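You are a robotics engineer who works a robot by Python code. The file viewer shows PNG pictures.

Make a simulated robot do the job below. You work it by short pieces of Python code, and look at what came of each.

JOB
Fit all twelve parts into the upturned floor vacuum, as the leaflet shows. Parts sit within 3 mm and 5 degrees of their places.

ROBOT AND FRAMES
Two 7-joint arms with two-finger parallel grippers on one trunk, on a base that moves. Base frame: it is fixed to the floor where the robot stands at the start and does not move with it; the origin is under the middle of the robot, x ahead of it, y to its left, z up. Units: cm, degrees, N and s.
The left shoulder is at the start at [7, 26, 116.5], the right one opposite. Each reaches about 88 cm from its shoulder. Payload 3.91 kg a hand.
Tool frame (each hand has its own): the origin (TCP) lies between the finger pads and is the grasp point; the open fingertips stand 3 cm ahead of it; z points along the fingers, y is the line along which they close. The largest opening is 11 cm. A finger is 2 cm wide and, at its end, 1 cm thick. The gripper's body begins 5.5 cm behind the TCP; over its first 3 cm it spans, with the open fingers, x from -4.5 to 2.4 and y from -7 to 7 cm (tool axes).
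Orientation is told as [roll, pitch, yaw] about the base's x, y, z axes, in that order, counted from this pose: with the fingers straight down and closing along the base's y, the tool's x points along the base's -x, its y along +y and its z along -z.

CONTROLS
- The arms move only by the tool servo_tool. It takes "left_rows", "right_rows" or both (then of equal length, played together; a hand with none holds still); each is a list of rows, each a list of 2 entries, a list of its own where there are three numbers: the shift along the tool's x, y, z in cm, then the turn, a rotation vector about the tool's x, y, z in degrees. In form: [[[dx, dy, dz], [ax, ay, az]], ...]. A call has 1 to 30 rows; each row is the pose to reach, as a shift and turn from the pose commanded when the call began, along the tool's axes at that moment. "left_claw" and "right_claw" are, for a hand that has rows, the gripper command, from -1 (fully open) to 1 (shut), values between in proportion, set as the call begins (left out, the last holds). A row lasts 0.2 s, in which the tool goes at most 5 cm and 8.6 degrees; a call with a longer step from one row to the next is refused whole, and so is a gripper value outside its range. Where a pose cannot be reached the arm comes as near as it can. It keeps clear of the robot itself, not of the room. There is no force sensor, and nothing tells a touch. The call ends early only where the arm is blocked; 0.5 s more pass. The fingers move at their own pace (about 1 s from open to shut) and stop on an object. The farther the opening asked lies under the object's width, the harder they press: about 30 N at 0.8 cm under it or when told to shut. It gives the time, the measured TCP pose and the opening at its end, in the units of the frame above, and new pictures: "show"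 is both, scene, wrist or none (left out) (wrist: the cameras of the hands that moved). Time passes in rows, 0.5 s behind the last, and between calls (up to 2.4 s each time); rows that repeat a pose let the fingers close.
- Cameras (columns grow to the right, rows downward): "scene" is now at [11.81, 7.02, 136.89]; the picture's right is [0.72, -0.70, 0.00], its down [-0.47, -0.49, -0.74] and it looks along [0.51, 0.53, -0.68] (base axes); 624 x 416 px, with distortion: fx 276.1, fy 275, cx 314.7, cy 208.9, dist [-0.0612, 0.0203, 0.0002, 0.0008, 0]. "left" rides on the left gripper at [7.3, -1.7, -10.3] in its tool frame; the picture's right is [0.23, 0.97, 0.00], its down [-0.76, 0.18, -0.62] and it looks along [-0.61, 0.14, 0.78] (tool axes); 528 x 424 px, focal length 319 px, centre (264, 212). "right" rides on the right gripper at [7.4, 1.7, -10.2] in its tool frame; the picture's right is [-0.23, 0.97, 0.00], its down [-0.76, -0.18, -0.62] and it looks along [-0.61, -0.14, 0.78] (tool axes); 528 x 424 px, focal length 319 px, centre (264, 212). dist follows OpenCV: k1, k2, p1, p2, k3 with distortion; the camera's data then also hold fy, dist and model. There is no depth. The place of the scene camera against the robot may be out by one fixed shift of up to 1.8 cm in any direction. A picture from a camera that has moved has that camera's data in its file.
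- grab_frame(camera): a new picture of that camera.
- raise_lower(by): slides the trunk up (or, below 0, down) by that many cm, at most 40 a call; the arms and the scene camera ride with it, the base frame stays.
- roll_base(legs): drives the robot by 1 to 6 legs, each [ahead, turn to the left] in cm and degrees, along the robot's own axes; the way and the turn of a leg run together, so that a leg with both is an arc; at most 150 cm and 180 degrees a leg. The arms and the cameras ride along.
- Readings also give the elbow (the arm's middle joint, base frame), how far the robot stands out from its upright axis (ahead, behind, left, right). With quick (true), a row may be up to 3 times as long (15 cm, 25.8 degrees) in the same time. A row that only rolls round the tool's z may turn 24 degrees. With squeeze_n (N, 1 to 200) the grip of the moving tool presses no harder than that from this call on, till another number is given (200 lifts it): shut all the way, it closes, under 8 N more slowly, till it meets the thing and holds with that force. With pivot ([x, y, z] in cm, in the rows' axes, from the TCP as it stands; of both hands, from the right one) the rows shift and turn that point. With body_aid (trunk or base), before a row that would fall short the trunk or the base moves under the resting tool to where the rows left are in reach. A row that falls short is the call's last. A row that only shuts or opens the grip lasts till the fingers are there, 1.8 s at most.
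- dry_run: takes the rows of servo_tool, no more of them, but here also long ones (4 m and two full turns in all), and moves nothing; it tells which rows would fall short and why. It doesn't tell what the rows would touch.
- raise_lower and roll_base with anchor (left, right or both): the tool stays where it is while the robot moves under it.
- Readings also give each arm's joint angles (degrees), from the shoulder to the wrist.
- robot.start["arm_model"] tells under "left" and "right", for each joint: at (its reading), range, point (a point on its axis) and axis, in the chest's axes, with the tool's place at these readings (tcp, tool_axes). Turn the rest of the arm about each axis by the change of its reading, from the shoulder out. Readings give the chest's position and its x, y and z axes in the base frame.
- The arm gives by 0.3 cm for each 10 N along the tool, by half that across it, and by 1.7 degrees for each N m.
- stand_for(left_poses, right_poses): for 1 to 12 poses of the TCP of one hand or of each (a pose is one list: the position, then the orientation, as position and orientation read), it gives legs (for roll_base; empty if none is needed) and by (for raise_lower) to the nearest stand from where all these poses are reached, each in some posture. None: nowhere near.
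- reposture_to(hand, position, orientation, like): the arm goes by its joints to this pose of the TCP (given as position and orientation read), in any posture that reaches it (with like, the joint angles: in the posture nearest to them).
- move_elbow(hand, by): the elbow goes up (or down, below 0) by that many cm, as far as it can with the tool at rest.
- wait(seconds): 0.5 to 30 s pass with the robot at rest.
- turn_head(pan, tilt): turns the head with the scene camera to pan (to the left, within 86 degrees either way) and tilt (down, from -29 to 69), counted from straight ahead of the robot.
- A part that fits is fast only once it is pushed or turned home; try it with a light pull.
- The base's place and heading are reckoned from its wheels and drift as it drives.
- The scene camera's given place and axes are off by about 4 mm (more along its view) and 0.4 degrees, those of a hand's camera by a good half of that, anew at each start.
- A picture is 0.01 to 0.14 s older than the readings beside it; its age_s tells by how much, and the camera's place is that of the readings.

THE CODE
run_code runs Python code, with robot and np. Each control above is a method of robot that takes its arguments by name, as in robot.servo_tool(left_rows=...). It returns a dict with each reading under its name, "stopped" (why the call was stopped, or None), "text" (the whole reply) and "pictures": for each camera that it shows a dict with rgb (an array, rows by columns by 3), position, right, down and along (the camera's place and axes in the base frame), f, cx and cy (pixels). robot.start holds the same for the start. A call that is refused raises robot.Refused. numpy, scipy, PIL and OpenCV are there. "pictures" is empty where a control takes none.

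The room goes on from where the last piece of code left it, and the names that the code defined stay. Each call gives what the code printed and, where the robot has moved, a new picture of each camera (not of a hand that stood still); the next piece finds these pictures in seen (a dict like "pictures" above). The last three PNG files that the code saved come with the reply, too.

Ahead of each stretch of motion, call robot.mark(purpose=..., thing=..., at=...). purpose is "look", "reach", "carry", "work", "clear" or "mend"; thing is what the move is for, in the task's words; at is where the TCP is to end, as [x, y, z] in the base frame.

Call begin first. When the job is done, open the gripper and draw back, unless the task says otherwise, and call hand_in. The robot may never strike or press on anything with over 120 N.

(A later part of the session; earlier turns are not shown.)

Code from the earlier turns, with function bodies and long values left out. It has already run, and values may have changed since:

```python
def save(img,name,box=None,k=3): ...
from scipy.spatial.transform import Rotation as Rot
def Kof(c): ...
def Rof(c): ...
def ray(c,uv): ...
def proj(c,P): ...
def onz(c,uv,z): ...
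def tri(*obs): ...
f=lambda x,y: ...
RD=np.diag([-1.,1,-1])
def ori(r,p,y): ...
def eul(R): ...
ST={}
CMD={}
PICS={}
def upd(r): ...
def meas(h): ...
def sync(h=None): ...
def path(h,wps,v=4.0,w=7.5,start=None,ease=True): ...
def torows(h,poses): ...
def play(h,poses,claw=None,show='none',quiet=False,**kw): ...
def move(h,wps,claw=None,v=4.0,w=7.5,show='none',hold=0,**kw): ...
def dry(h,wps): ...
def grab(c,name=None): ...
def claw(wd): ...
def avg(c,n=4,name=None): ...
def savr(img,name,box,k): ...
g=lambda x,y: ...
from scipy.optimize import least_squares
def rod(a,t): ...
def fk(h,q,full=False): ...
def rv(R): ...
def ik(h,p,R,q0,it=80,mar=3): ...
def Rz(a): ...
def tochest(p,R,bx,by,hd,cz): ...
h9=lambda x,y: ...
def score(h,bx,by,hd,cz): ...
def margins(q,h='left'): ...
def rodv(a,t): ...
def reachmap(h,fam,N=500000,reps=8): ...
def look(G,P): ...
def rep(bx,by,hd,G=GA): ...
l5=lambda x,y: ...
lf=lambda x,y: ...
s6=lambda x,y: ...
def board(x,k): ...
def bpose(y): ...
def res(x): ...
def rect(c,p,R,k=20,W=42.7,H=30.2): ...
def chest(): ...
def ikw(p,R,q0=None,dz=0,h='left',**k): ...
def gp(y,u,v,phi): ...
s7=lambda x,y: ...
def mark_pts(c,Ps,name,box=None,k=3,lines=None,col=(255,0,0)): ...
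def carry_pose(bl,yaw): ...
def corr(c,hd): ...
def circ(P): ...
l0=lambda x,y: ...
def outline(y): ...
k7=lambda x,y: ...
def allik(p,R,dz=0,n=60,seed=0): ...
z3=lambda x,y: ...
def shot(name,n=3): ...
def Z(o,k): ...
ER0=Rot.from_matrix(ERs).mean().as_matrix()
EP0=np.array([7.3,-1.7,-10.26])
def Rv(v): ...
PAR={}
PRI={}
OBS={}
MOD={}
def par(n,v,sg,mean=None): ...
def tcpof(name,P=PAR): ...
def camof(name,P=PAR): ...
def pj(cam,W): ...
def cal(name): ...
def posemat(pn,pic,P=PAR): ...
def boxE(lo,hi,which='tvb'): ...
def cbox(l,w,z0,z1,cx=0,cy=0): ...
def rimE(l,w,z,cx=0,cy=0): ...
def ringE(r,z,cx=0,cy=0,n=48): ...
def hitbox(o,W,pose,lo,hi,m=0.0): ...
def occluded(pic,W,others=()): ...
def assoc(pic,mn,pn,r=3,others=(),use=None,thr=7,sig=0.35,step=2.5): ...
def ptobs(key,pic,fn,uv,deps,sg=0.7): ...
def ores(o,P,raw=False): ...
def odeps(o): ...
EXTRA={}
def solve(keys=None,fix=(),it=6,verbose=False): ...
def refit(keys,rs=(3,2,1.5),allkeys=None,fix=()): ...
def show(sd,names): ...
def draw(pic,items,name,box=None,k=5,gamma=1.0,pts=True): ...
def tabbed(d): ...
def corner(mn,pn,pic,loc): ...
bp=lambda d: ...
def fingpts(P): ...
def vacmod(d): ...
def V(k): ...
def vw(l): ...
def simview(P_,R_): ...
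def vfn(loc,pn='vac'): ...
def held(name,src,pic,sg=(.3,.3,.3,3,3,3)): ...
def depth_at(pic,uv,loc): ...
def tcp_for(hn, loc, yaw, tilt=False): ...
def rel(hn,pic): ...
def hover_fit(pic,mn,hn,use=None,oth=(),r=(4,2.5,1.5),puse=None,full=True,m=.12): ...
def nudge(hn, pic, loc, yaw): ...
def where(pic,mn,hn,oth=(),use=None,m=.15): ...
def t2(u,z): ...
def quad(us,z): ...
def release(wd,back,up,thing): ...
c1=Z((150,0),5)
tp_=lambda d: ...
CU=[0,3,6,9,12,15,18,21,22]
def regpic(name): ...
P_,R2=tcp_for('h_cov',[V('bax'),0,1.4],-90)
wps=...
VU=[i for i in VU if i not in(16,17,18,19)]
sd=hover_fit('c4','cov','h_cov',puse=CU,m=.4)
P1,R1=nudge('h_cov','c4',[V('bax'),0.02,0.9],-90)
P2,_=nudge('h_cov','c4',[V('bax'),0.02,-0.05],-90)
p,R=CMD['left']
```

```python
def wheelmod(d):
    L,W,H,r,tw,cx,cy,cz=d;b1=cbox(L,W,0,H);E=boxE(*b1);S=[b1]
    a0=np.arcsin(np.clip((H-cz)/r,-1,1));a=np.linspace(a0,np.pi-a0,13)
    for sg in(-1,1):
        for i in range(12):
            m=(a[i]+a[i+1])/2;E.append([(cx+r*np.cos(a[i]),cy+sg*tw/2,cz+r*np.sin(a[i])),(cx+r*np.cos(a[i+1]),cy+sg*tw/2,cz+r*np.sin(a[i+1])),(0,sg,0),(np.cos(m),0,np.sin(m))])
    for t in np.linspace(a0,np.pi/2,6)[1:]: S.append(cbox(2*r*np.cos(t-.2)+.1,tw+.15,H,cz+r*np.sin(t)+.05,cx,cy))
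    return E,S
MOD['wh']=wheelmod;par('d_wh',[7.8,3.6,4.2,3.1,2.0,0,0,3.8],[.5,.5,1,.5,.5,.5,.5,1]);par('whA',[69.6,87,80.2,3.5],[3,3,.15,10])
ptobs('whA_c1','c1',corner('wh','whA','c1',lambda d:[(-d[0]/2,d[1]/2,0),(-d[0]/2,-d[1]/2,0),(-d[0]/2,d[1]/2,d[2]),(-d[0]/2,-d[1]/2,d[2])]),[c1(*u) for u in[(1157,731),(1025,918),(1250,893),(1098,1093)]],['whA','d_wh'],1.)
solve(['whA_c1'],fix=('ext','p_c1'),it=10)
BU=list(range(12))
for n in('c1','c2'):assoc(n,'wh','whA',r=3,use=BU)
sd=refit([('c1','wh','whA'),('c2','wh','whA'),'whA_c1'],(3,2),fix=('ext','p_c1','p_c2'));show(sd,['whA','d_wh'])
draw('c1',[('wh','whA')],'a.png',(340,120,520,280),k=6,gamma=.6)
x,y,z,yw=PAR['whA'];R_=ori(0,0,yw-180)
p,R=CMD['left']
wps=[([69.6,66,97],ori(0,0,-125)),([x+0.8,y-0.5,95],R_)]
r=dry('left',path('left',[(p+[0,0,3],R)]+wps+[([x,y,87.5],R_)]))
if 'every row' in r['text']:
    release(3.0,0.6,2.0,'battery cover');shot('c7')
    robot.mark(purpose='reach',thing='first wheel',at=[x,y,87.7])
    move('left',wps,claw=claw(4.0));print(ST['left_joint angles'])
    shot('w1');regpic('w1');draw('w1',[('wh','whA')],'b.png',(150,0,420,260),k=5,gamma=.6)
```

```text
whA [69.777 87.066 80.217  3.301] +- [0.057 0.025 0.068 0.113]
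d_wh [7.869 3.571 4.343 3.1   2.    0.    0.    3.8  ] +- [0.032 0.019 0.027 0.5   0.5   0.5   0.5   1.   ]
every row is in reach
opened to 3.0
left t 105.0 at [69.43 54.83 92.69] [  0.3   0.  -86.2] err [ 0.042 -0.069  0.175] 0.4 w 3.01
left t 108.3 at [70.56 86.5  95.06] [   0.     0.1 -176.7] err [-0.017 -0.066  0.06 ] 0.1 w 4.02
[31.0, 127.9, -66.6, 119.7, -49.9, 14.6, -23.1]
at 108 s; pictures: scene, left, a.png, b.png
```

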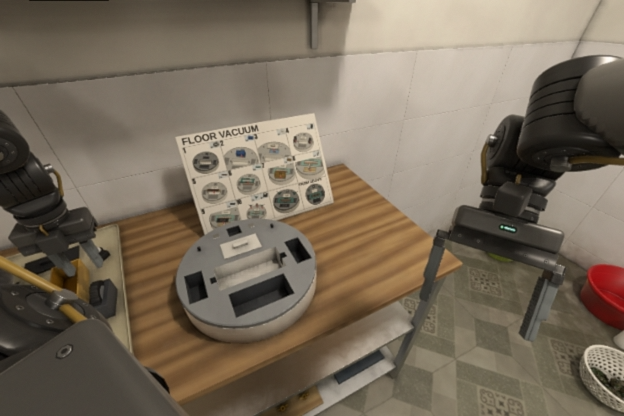

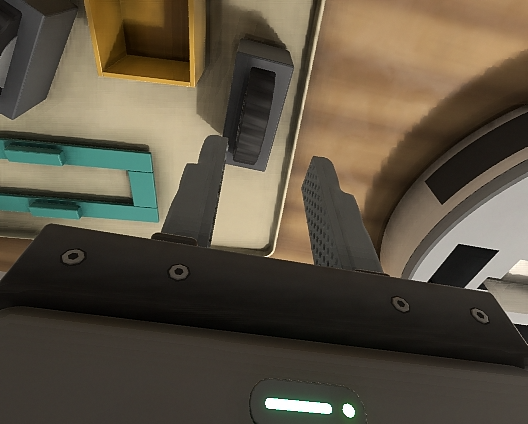

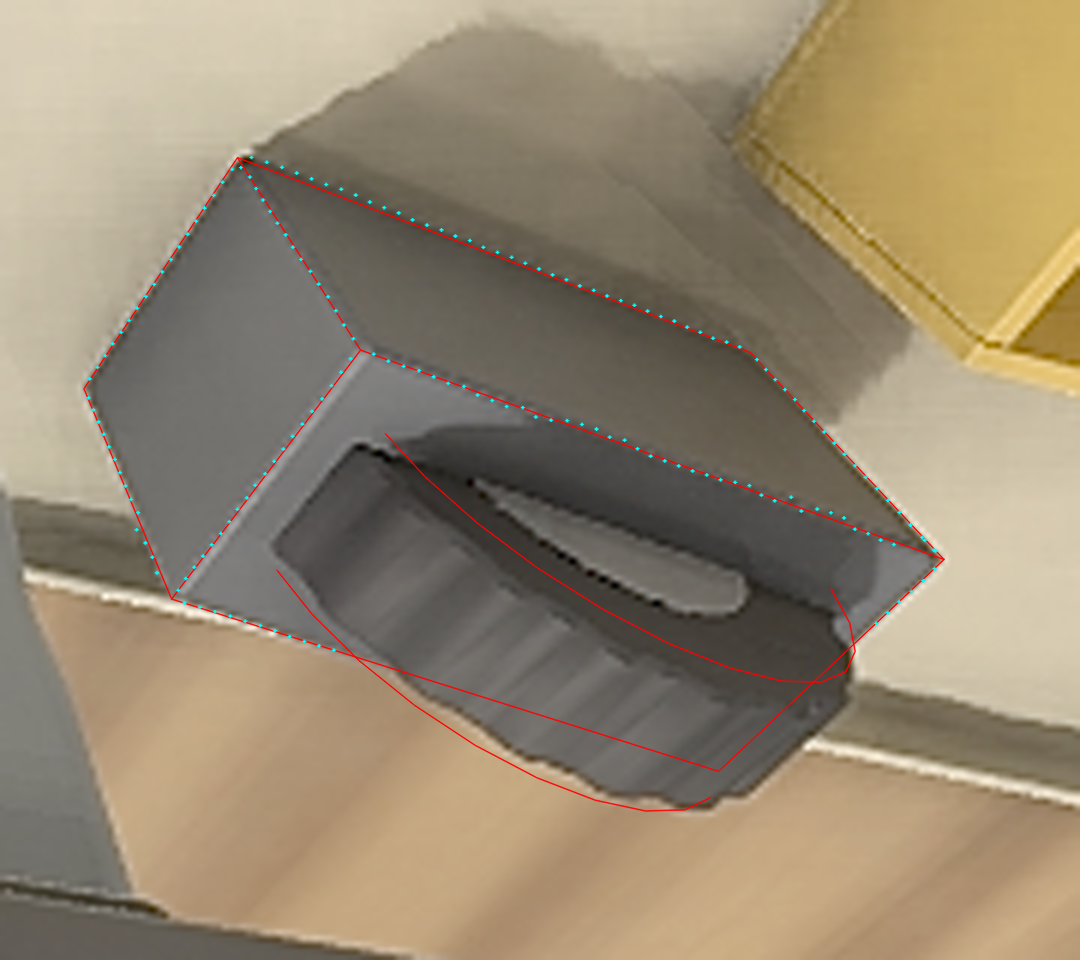

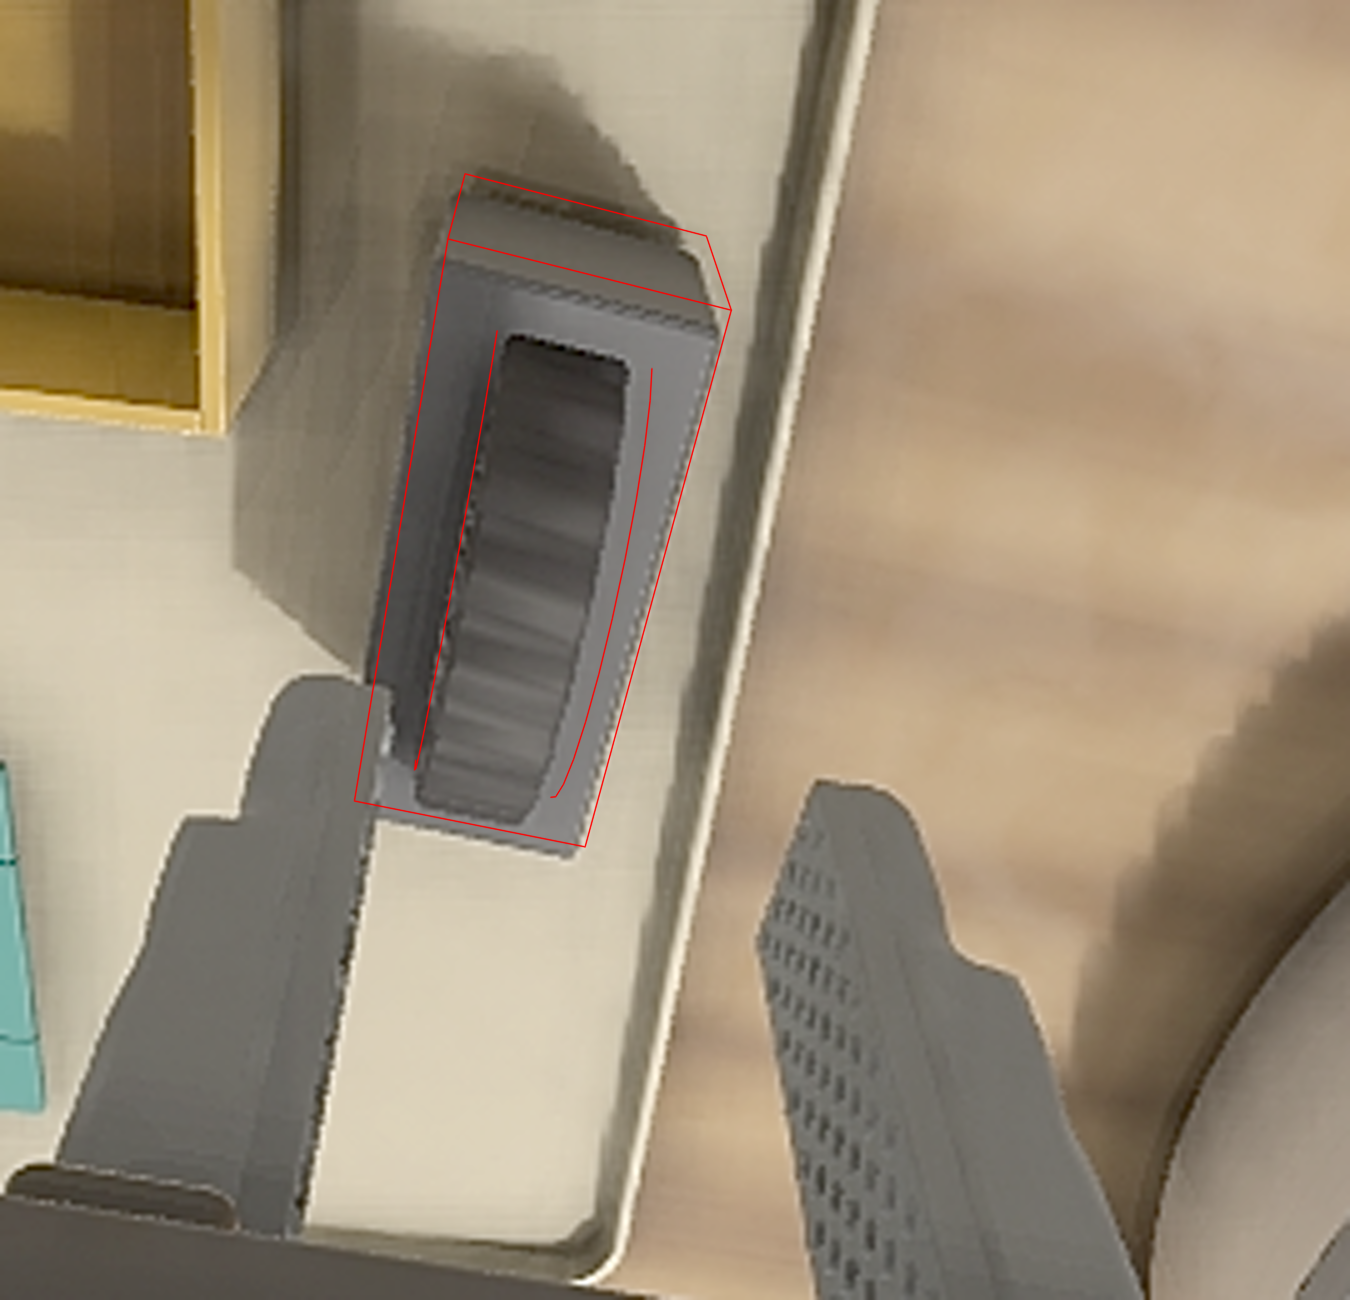

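```python
def tb(d,sx,sy): 
    return (d[5]+sx*np.sqrt(max(d[3]**2-(d[2]-d[7])**2,.1)),d[6]+sy*d[4]/2,d[2])
w1=Z((150,0),5);c1b=Z((340,120),6)
ptobs('tyre_w1','w1',corner('wh','whA','w1',lambda d:[tb(d,1,1),tb(d,1,-1)]),[w1(505,333),w1(632,363)],['whA','d_wh'],1.)
ptobs('tyre_c1','c1',corner('wh','whA','c1',lambda d:[tb(d,-1,1),tb(d,-1,-1)]),[c1b(358,443),c1b(271,547)],['whA','d_wh'],1.)
OBS['whA_c1']['sg']=2
for n in('c1','c2'):assoc(n,'wh','whA',r=2,use=[i for i in BU if i!=7])
assoc('w1','wh','whA',r=5,use=BU)
ks=[('c1','wh','whA'),('c2','wh','whA'),('w1','wh','whA')]
sd=refit(ks,(5,3,1.5),allkeys=ks+['tyre_w1','tyre_c1','whA_c1'],fix=('ext',))
sd=refit(ks,(1.5,),allkeys=list(OBS));show(sd,['ext','vac','whA','d_wh','p_w1','p_c1','p_c2'])
draw('c1',[('wh','whA')],'a.png',(340,120,520,280),k=5,gamma=.6);draw('w1',[('wh','whA')],'b.png',(200,20,330,190),k=6,gamma=.6)
```

```text
ext [-0.185  0.02  -0.645  0.303  0.1    0.195] +- [0.027 0.049 0.103 0.067 0.084 0.101]
vac [63.214 54.404 87.097  4.049] +- [0.032 0.064 0.116 0.125]
whA [69.648 87.134 80.347  3.323] +- [0.057 0.046 0.088 0.166]
d_wh [ 7.824  3.557  4.289  3.271  1.597  0.021 -0.011  3.884] +- [0.035 0.019 0.033 0.125 0.065 0.035 0.034 0.971]
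p_w1 [ 0.044 -0.034 -0.052 -0.015 -0.03  -0.001] +- [0.064 0.047 0.049 0.096 0.096 0.096]
p_c1 [-0.042  0.03   0.022 -0.016  0.014 -0.023] +- [0.036 0.034 0.036 0.076 0.072 0.064]
p_c2 [ 0.022 -0.008 -0.009 -0.004 -0.001  0.032] +- [0.036 0.034 0.037 0.075 0.076 0.063]
at 108 s; pictures: a.png, b.png
```

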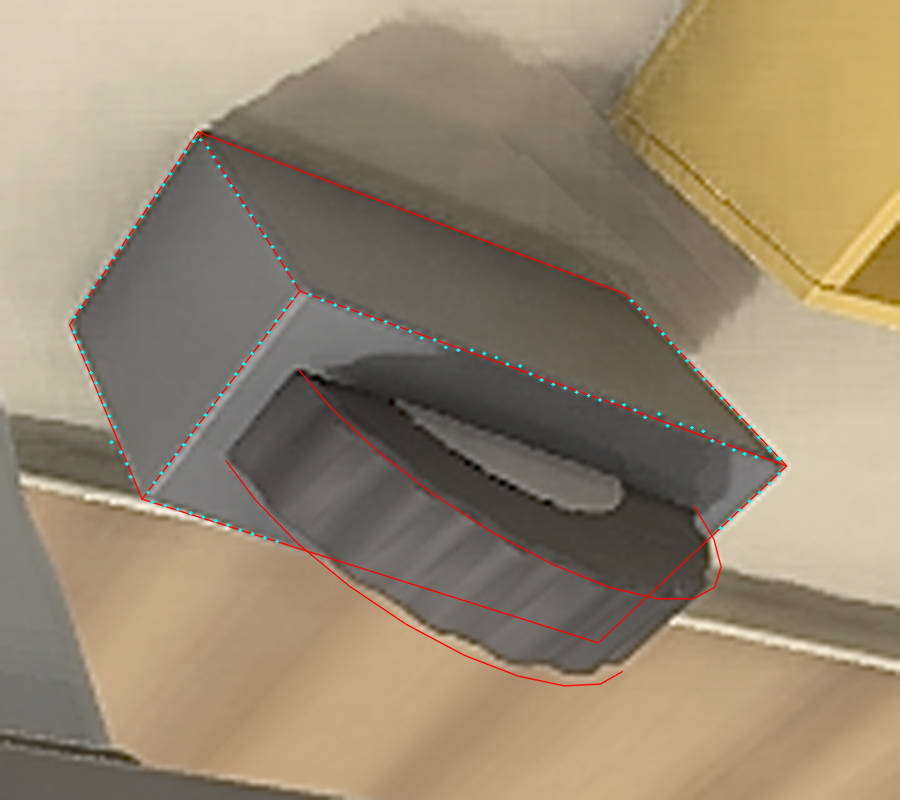

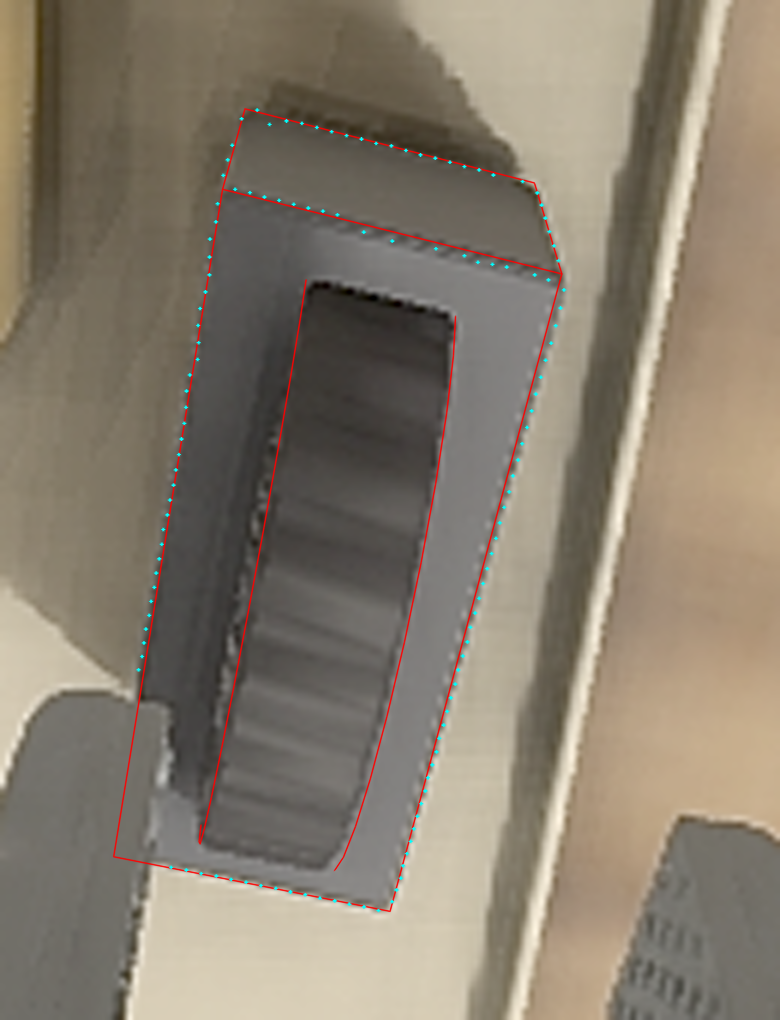

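```python
x,y,z,yw=PAR['whA'];R_=ori(0,0,yw-180);Pg=np.array([x,y+0.05,z+PAR['d_wh'][2]+3.45])
move('left',[(Pg+[0,0,3],R_),(Pg,R_)],claw=claw(3.2),v=2.5)
play('left',[CMD['left']],claw=1,squeeze_n=40)
shot('w2');regpic('w2');par('h_whA',[0,0,-(PAR['d_wh'][2]+3.45),180,0,0],(.3,.1,.3,1,.4,.4))
WU=BU
assoc('w2','wh','h_whA',r=4,use=WU);sd=refit([('w2','wh','h_whA')],(4,2,1.5),fix=('ext','d_wh'));show(sd,['h_whA'])
draw('w2',[('wh','h_whA')],'a.png',(200,20,350,230),k=5,gamma=.6)
P_,R2=tcp_for('h_whA',[V('whx'),-V('why'),0.6],0);print(P_,eul(R2))
p,R=CMD['left']
wpsA=[(p+[0,0,4],R),([68.5,80,97.8],R2),(P_+[0.5,6,2.6],R2),(P_+[0,0.5,1.0],R2),(P_,R2)]
r=dry('left',path('left',wpsA+[(P_-[0,0,5.5],R2)]))
```

```text
left t 109.6 at [69.68 86.95 88.21] [   0.     0.  -176.7] err [ 0.032 -0.234  0.125] 0.0 w 3.19
left t 110.4 at [69.7  86.96 88.19] [   0.     0.  -176.7] err [ 0.052 -0.224  0.105] 0.0 w 1.65
h_whA [  0.031  -0.068  -7.526 180.192  -0.274  -0.077] +- [0.017 0.029 0.062 0.369 0.264 0.213]
[62.896 42.267 95.223] [   0.       0.    -176.142]
every row is in reach
at 110 s; pictures: scene, left, a.png
```

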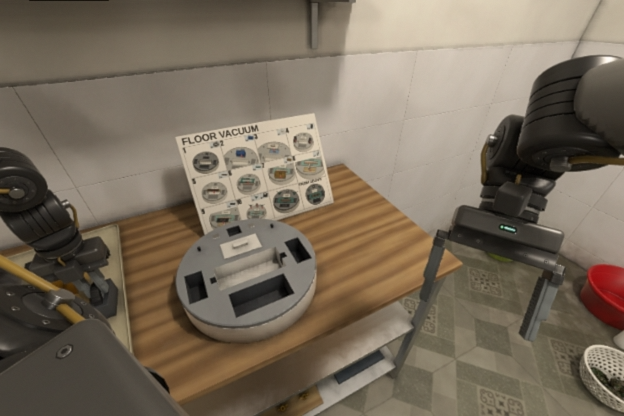

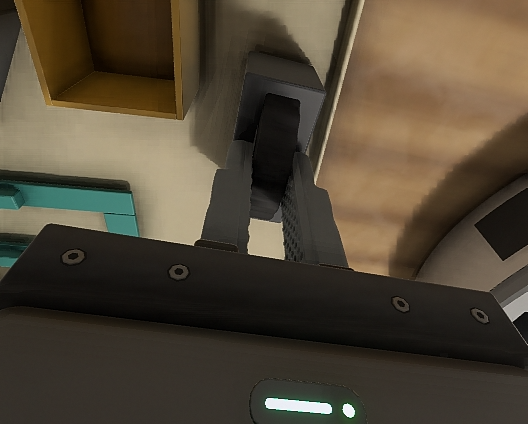

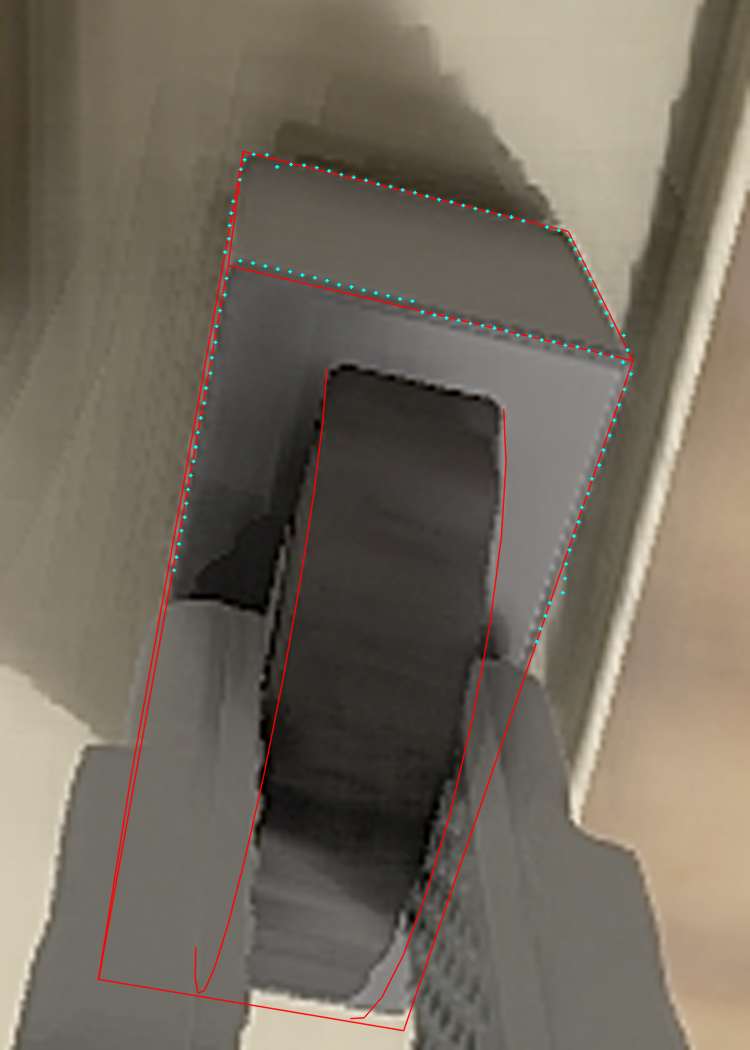

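```python
def tie(hn,pn,pic):
    def f_(P):
        ph,_=posemat(hn,pic,P);pw,_=posemat(pn,pic,P);H=tcpof(pic,P)[1]@RD;d=H.T@(ph-pw)
        return np.array([d[0]/.04,d[2]/.02])
    EXTRA['tie_'+hn]=(f_,[hn,pn,'p_'+pic])
tie('h_whA','whA','w2');PRI['h_whA'][1][1]=.04
PAR['d_wh'][3]=3.3;PAR['d_wh'][7]=3.5;PRI['d_wh'][0][7]=3.5;PRI['d_wh'][1][7]=.05
w2=Z((200,20),5)
def lineobs(key,pic,mn,pn,i,uvs,sg=.5):
    E=np.array(MOD[mn](PAR['d_'+mn])[0],float)[i];p,R=posemat(pn,pic);t=np.linspace(0,1,200);U=pj(camof(pic),p+(E[0]+t[:,None]*(E[1]-E[0]))@R.T)
    d=U[-1]-U[0];n=np.array([-d[1],d[0]])/np.linalg.norm(d);ts=np.array([t[np.linalg.norm(U-u,axis=1).argmin()] for u in uvs]);uvs=np.array(uvs)
    def fn(P):
        E=np.array(MOD[mn](P['d_'+mn])[0],float)[i];p,R=posemat(pn,pic,P);return ((pj(camof(pic,P),p+(E[0]+ts[:,None]*(E[1]-E[0]))@R.T)-uvs)@n)/sg
    EXTRA[key]=(fn,['ext','p_'+pic,'d_'+mn,pn])
lineobs('farw2','w2','wh','h_whA',9,[w2(355,1006),w2(400,1013)])
sd=refit([('w2','wh','h_whA'),('w1','wh','whA')],(2,1.5),allkeys=list(OBS));show(sd,['ext','whA','h_whA','d_wh','p_w2'])
P_,R2=tcp_for('h_whA',[V('whx'),-V('why'),0.6],0)
wpsA=[(p+[0,0,4],R),([68.5,80,97.8],R2),(P_+[0.5,6,2.6],R2),(P_+[0,0.5,1.0],R2),(P_,R2)]
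robot.mark(purpose='carry',thing='first wheel',at=(P_-[0,0,5]).round(1).tolist())
move('left',wpsA);print(ST['left_joint angles'])
par('covF',[*vw([V('bax'),0,0]),PAR['vac'][3]+90],.2);OTH=[('cov','covF',.15)]
sd=hover_fit('w3','wh','h_whA',puse=WU,oth=OTH);show(sd,['ext','vac','d_wh']);print(V('whx'),V('why'),V('whl'),V('whw'))
draw('w3',[('vac','vac'),('wh','h_whA')],'a.png',(60,0,400,250),k=4,gamma=.6)
```

```text
ext [-0.182  0.021 -0.645  0.299  0.097  0.203] +- [0.026 0.048 0.101 0.067 0.083 0.1  ]
whA [69.641 87.132 80.358  3.311] +- [0.048 0.046 0.081 0.166]
h_whA [  0.074  -0.024  -7.82  180.464  -0.08    0.107] +- [0.036 0.026 0.081 0.367 0.248 0.23 ]
d_wh [ 7.811  3.566  4.285  3.334  1.596  0.021 -0.01   3.501] +- [0.032 0.017 0.031 0.039 0.065 0.035 0.034 0.05 ]
p_w2 [ 0.022  0.001 -0.005  0.    -0.006 -0.   ] +- [0.052 0.07  0.041 0.1   0.099 0.1  ]
left t 114.0 at [62.92 42.03 95.49] [   0.     0.  -176.7] err [-0.018 -0.283 -0.027] 0.3 w 1.65
[-51.4, 141.8, 35.7, 110.0, -54.3, 18.7, 35.7]
held [  0.056  -0.028  -7.789 180.682  -0.117  -0.319] 
rel [ -1.187 -12.399   0.643] [0.063 0.288 0.028] pic [ 0.027 -0.01   0.023  0.008  0.029 -0.012]
ext [-0.178  0.017 -0.681  0.288  0.081  0.236] +- [0.025 0.048 0.083 0.065 0.076 0.093]
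vac [63.212 54.436 87.135  4.002] +- [0.027 0.04  0.094 0.114]
d_wh [ 7.82   3.576  4.291  3.34   1.598  0.021 -0.009  3.501] +- [0.029 0.015 0.03  0.039 0.065 0.035 0.034 0.05 ]
-1.2005299903580666 12.016817238255191 7.978573719358705 3.786762194172685
at 114 s; pictures: scene, left, a.png
```

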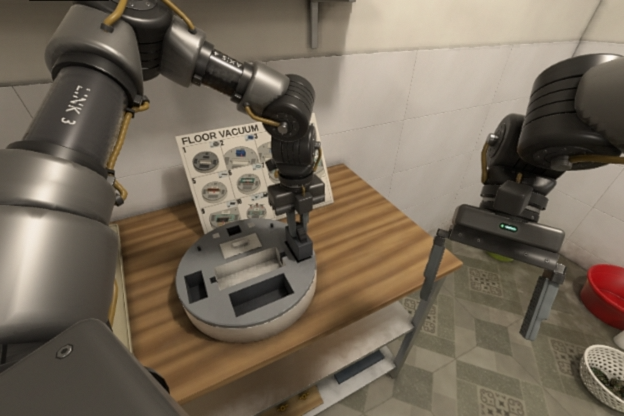

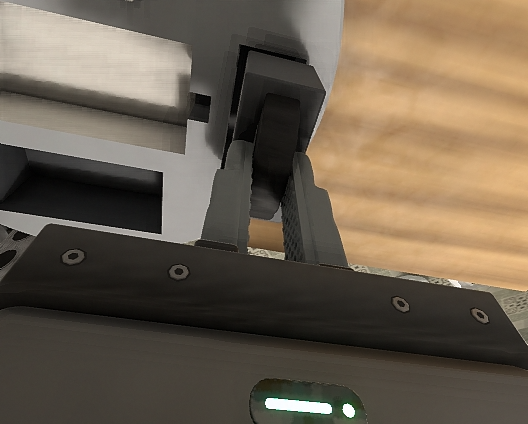

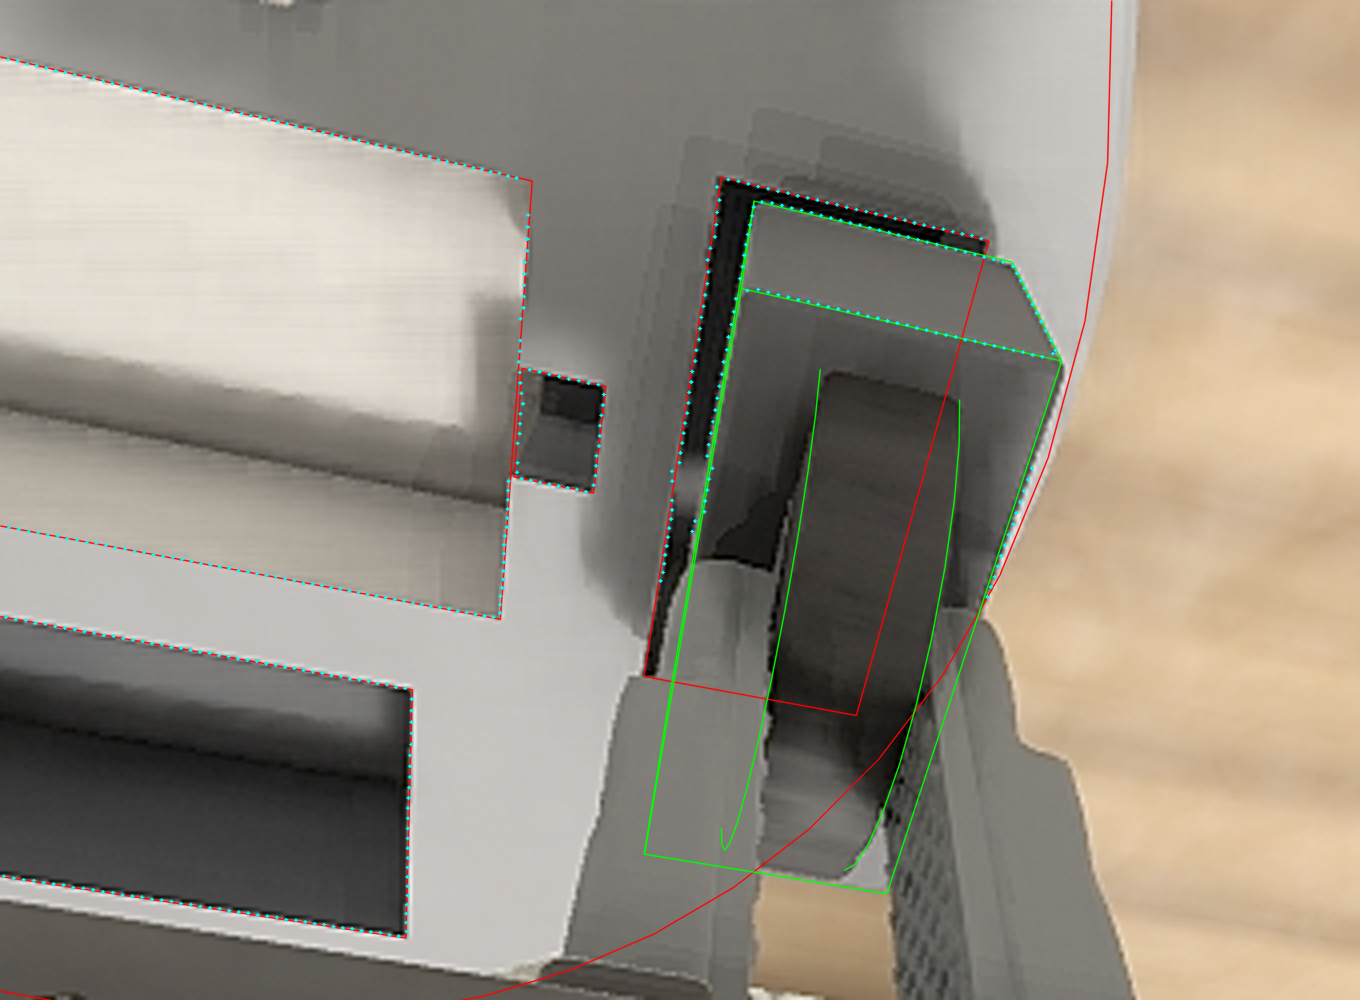

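```python
PRI['h_whA'][1][3]=.3
P1,R1=nudge('h_whA','w3',[V('whx'),-V('why'),0.3],-0.15)
move('left',[(P1,R1)],v=1)
sd=hover_fit('w4','wh','h_whA',puse=[1,2,3,4,5,8,9,0],oth=OTH,r=(3,1.5),full=False)
draw('w4',[('vac','vac'),('wh','h_whA')],'a.png',(170,20,350,230),k=5,gamma=.6)
```

```text
left t 114.7 at [62.9  42.53 95.1 ] [   0.     0.  -176.7] err [ 0.003 -0.163 -0.073] 0.1 w 1.65
held [  0.039  -0.046  -7.805 180.399  -0.312  -0.12 ] 
rel [ -1.173 -11.87    0.225] [ 0.251  0.125 -0.284] pic [ 0.045 -0.091  0.026 -0.008  0.007  0.006]
at 115 s; pictures: scene, left, a.png
```

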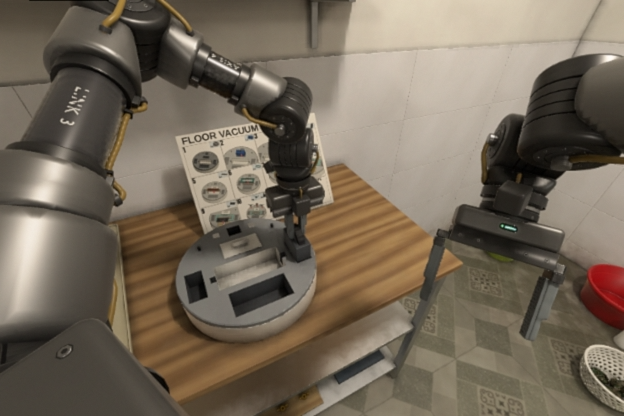

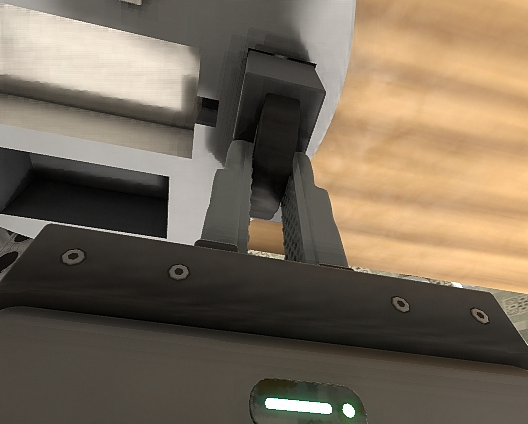

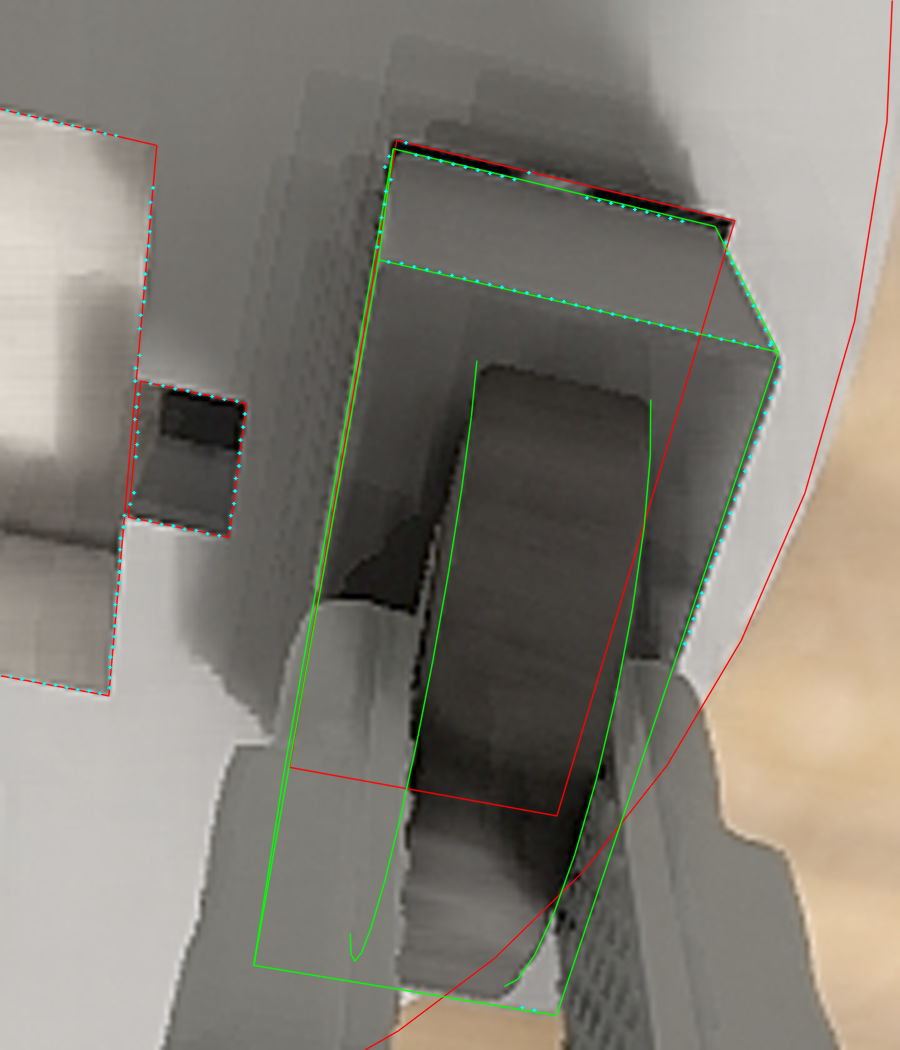

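```python
shot('w4b');regpic('w4b');assoc('w4b','vac','vac',r=3,others=[('wh','h_whA',.15)]+OTH,use=VU);refit([('w4b','vac','vac')],(3,1.5),fix=('ext','vac','d_vac'))
print(rel('h_whA','w4b'),rel('h_whA','w4'),rel('h_whA','w3'))
for n in['v1','v2','v3','v4','c4','c5','w1','w3','w4','w4b']:
    p,R=tcpof(n);print(n,p-PICS[n]['cmd'][0],np.degrees(rv(R@PICS[n]['cmd'][1].T)))
```

```text
(array([ -1.173, -11.87 ,   0.225]), array([ 0.251,  0.125, -0.285])) (array([ -1.173, -11.87 ,   0.225]), array([ 0.251,  0.125, -0.284])) (array([ -1.169, -12.382,   0.627]), array([ 0.256,  0.088, -0.254]))
v1 [ 0.037 -0.083  0.142] [ 0.194 -0.011 -0.19 ]
v2 [ 0.016 -0.245  0.075] [ 0.166  0.005 -0.099]
v3 [ 0.007 -0.029  0.068] [ 0.138 -0.019 -0.026]
v4 [ 0.027 -0.061  0.058] [ 0.165 -0.004  0.047]
c4 [ 0.016 -0.155  0.069] [ 0.108 -0.014  0.149]
c5 [ 0.023 -0.215  0.092] [ 0.108 -0.122  0.146]
w1 [-0.075 -0.111  0.015] [-0.027 -0.144  0.038]
w3 [ 0.008 -0.346  0.05 ] [-0.055 -0.034 -0.229]
w4 [ 0.015 -0.215 -0.008] [-0.063  0.003 -0.081]
w4b [ 0.015 -0.215 -0.008] [-0.063  0.003 -0.081]
at 115 s; pictures: none, as the robot has not moved
```

```python
del OBS[('w4b','vac','vac')]
P1,R1=nudge('h_whA','w4',[V('whx'),-V('why'),0.2],-0.15);P2,_=nudge('h_whA','w4',[V('whx'),-V('why'),-0.7],-0.15)
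play('left',[(P1,R1),(P1+(P2-P1)*.2,R1),(P1+(P2-P1)*.55,R1),(P2,R1)])
where('w5','wh','h_whA',oth=OTH)
draw('w5',[('vac','vac'),('wh','h_whA')],'a.png',(170,20,350,230),k=4,gamma=.6)
```

```text
left t 116.0 at [62.91 42.37 94.33] [   0.     0.  -176.7] err [ 0.03  -0.175  0.081] 0.2 w 1.66
rel [ -1.189 -11.967  -0.669] [ 0.255  0.073 -0.281] tcp-cmd [ 0.016 -0.165  0.023] pic [ 0.021 -0.065 -0.035]
at 116 s; pictures: scene, left, a.png
```

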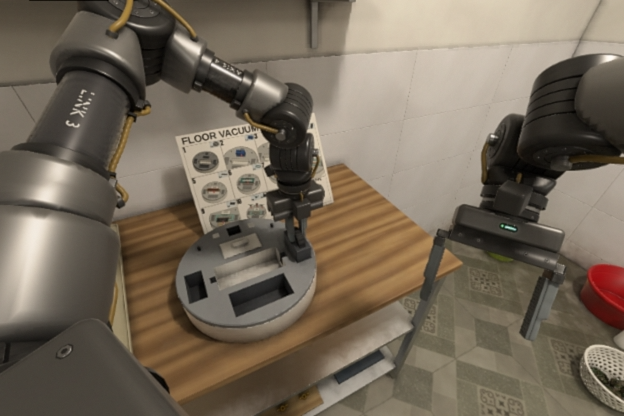

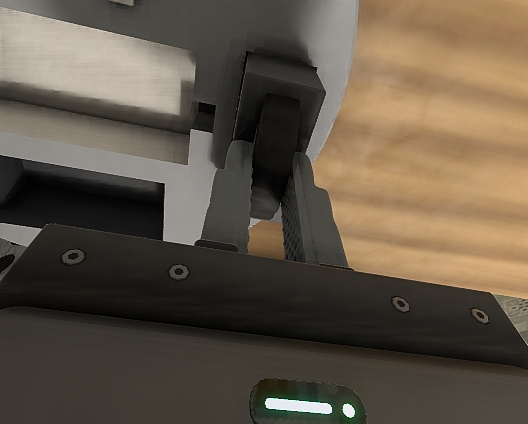

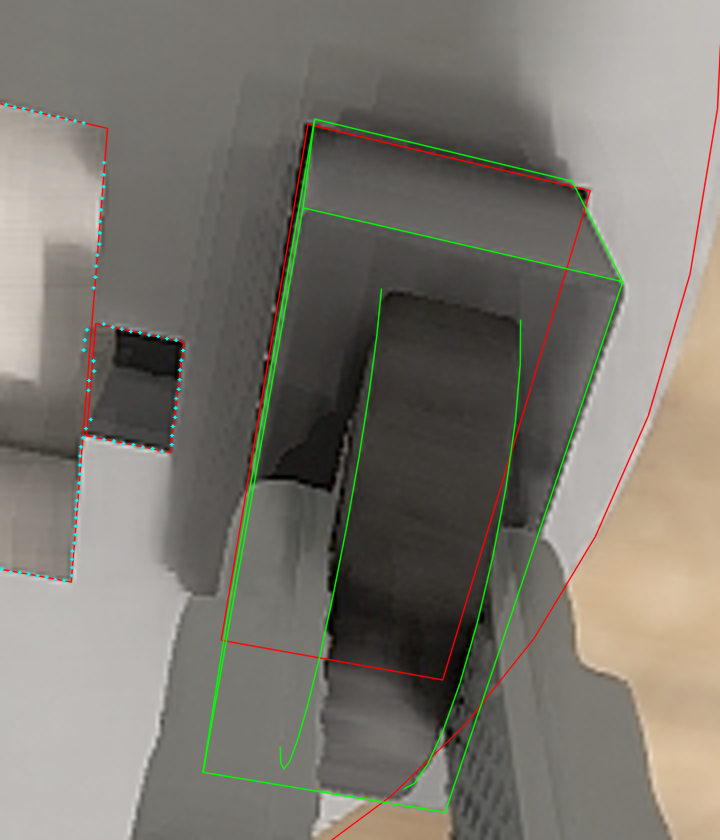

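```python
def depth0(pic,pn,uv,loc):
    cam=camof(pic);p,R=posemat(pn,None);o=least_squares(lambda z:pj(cam,p+R@[loc[0],loc[1],z[0]])-uv,[-3.]);return round(o.x[0],2),o.fun.round(1)
print('well depth',depth0('L0','vac0',l0(795,568),(V('whx')+V('whl')/2,V('why')+V('whw')/2)),depth0('L0','vac0',l0(138,492),(V('whx')+V('whl')/2,-V('why')-V('whw')/2)))
p,R=CMD['left']
play('left',[(p+[0,-0.03,-d],R) for d in(0.7,1.8,2.8,3.4,3.8,4.15)])
where('w6','wh','h_whA',oth=OTH)
draw('w6',[('vac','vac'),('wh','h_whA')],'a.png',(170,20,350,230),k=4,gamma=.6)
```

```text
well depth (np.float64(-4.34), array([-0.4,  0.1])) (np.float64(-4.22), array([-1. , -0.3]))
left t 117.5 at [62.84 42.41 90.48] [   0.     0.2 -176.7] err [-0.04  -0.105  0.381] 0.3 w 1.66
rel [ -1.183 -11.979  -4.429] [ 0.218 -0.067 -0.299] tcp-cmd [ 0.003 -0.143  0.412] pic [ 0.083 -0.011  0.017]
at 118 s; pictures: scene, left, a.png
```

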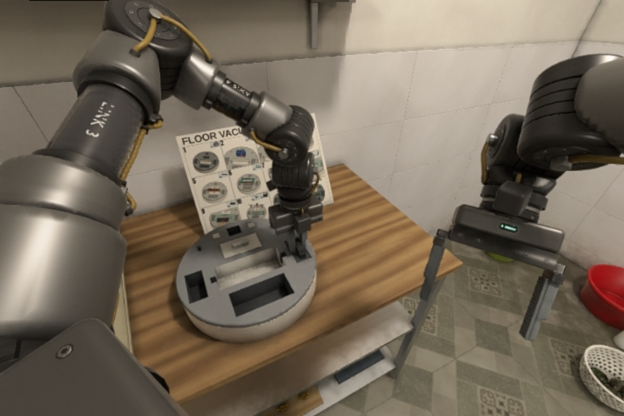

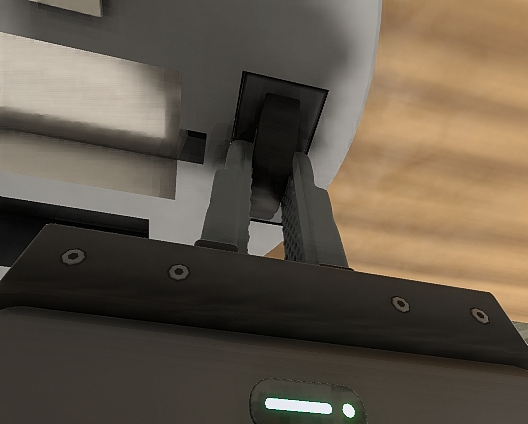

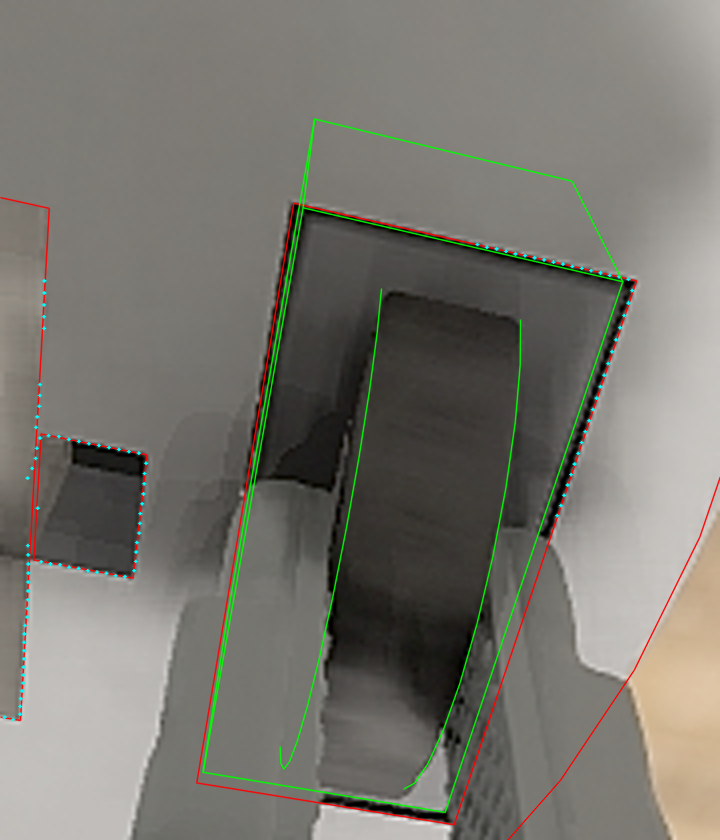

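```python
par('whAF',[*vw([V('whx'),-V('why'),-4.42]),PAR['vac'][3]],.2);OTH.append(('wh','whAF',.2))
par('whB',[69.6,103.9,80.35,-19],[3,3,.08,10])
R_=ori(0,0,-199);p,R=CMD['left']
wps=[([65,60,96],ori(0,0,-182)),([69.5,99,95.5],R_),([70.2,103.5,93.5],R_)]
r=dry('left',path('left',[(p+[0,0,4],R)]+wps+[([69.6,103.9,88],R_)]))
if 'every row' in r['text']:
    release(3.6,0.4,3.5,'first wheel');shot('w7')
    robot.mark(purpose='reach',thing='second wheel',at=[69.6,103.9,88.1])
    move('left',wps);print(ST['left_joint angles'])
    shot('x1');regpic('x1');draw('x1',[('wh','whB')],'b.png',(150,0,420,260),k=4,gamma=.6);save(PICS['w7'],'a.png',(150,0,420,260),2)
```

```text
every row is in reach
opened to 3.63
left t 119.2 at [62.88 42.2  94.02] [   0.1    0.2 -176.7] err [ 0.    -0.315  0.021] 0.3 w 3.63
left t 123.0 at [ 70.13 103.35  93.42] [ -0.2  -0.1 161.1] err [-0.07 -0.15 -0.08] 0.2 w 3.63
[41.9, 133.2, -93.2, 101.5, -43.8, 22.3, -72.8]
at 123 s; pictures: scene, left, b.png, a.png
```

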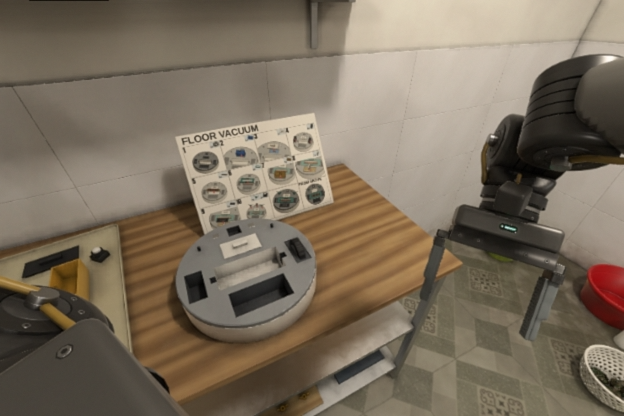

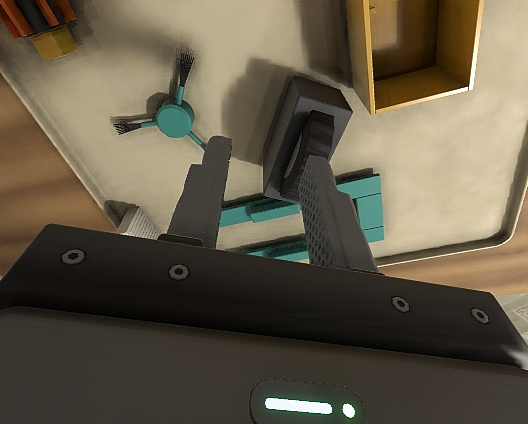

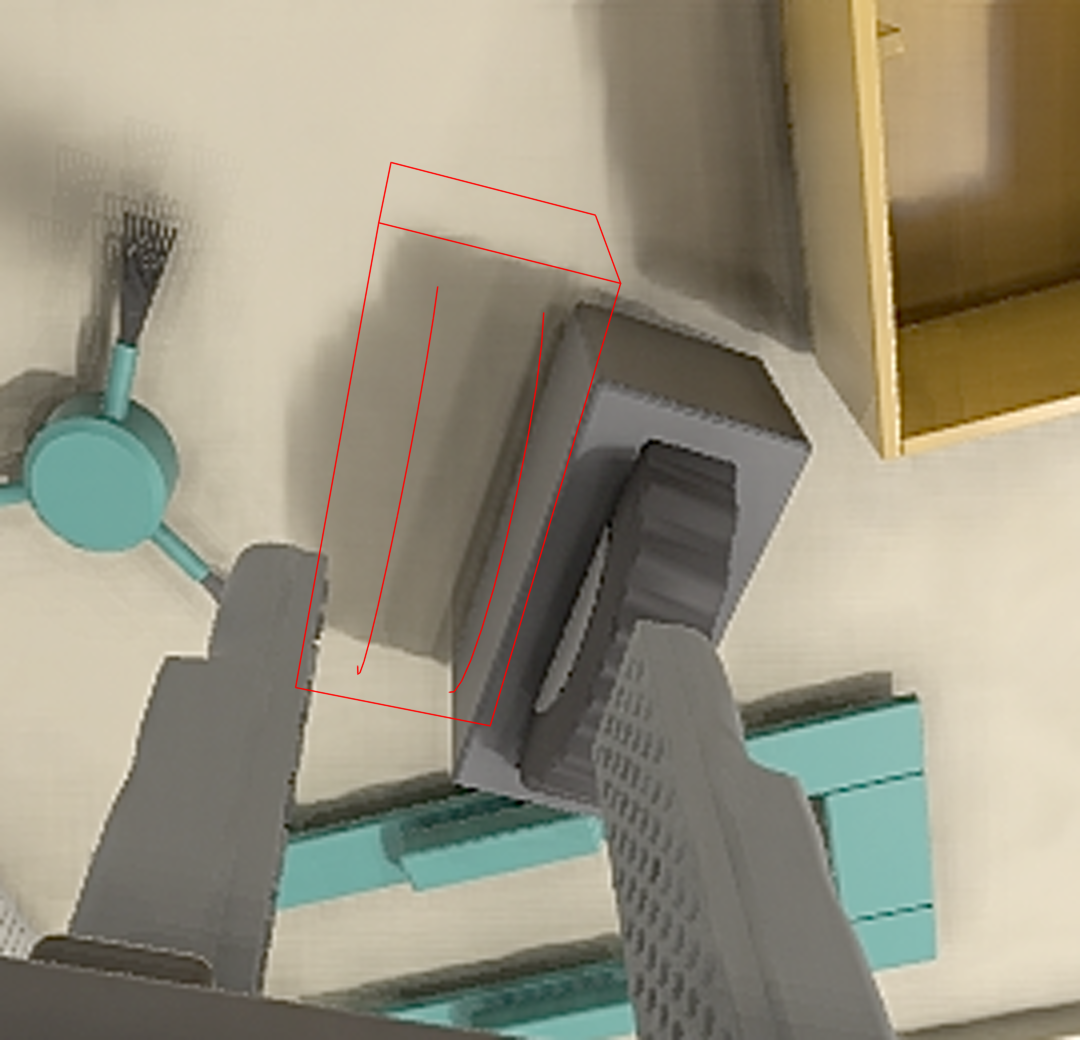

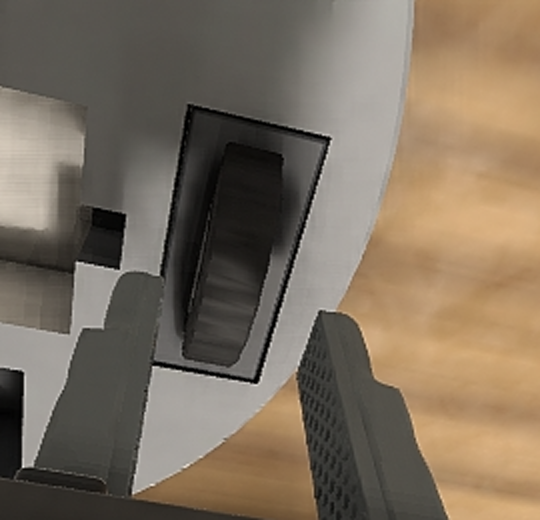

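```python
x1=Z((150,0),4)
ptobs('whB_x1','x1',corner('wh','whB','x1',lambda d:[(d[0]/2,d[1]/2,d[2]),(d[0]/2,-d[1]/2,d[2]),(d[0]/2,d[1]/2,0),(d[0]/2,-d[1]/2,0),(-d[0]/2,d[1]/2,d[2])]),[x1(*u) for u in[(598,381),(812,447),(580,303),(760,357),(455,783)]],['whB','d_wh'],1.5)
solve(['whB_x1'],fix=('ext','d_wh'),it=12)
assoc('x1','wh','whB',r=2,use=[i for i in BU if i!=7]);sd=refit([('x1','wh','whB'),'whB_x1'],(2,1.5),fix=('ext','d_wh'));show(sd,['whB'])
draw('x1',[('wh','whB')],'a.png',(230,50,380,220),k=5,gamma=.6)
```

```text
whB [ 67.08  101.176  80.397 -22.293] +- [0.075 0.073 0.057 0.217]
at 123 s; pictures: a.png
```

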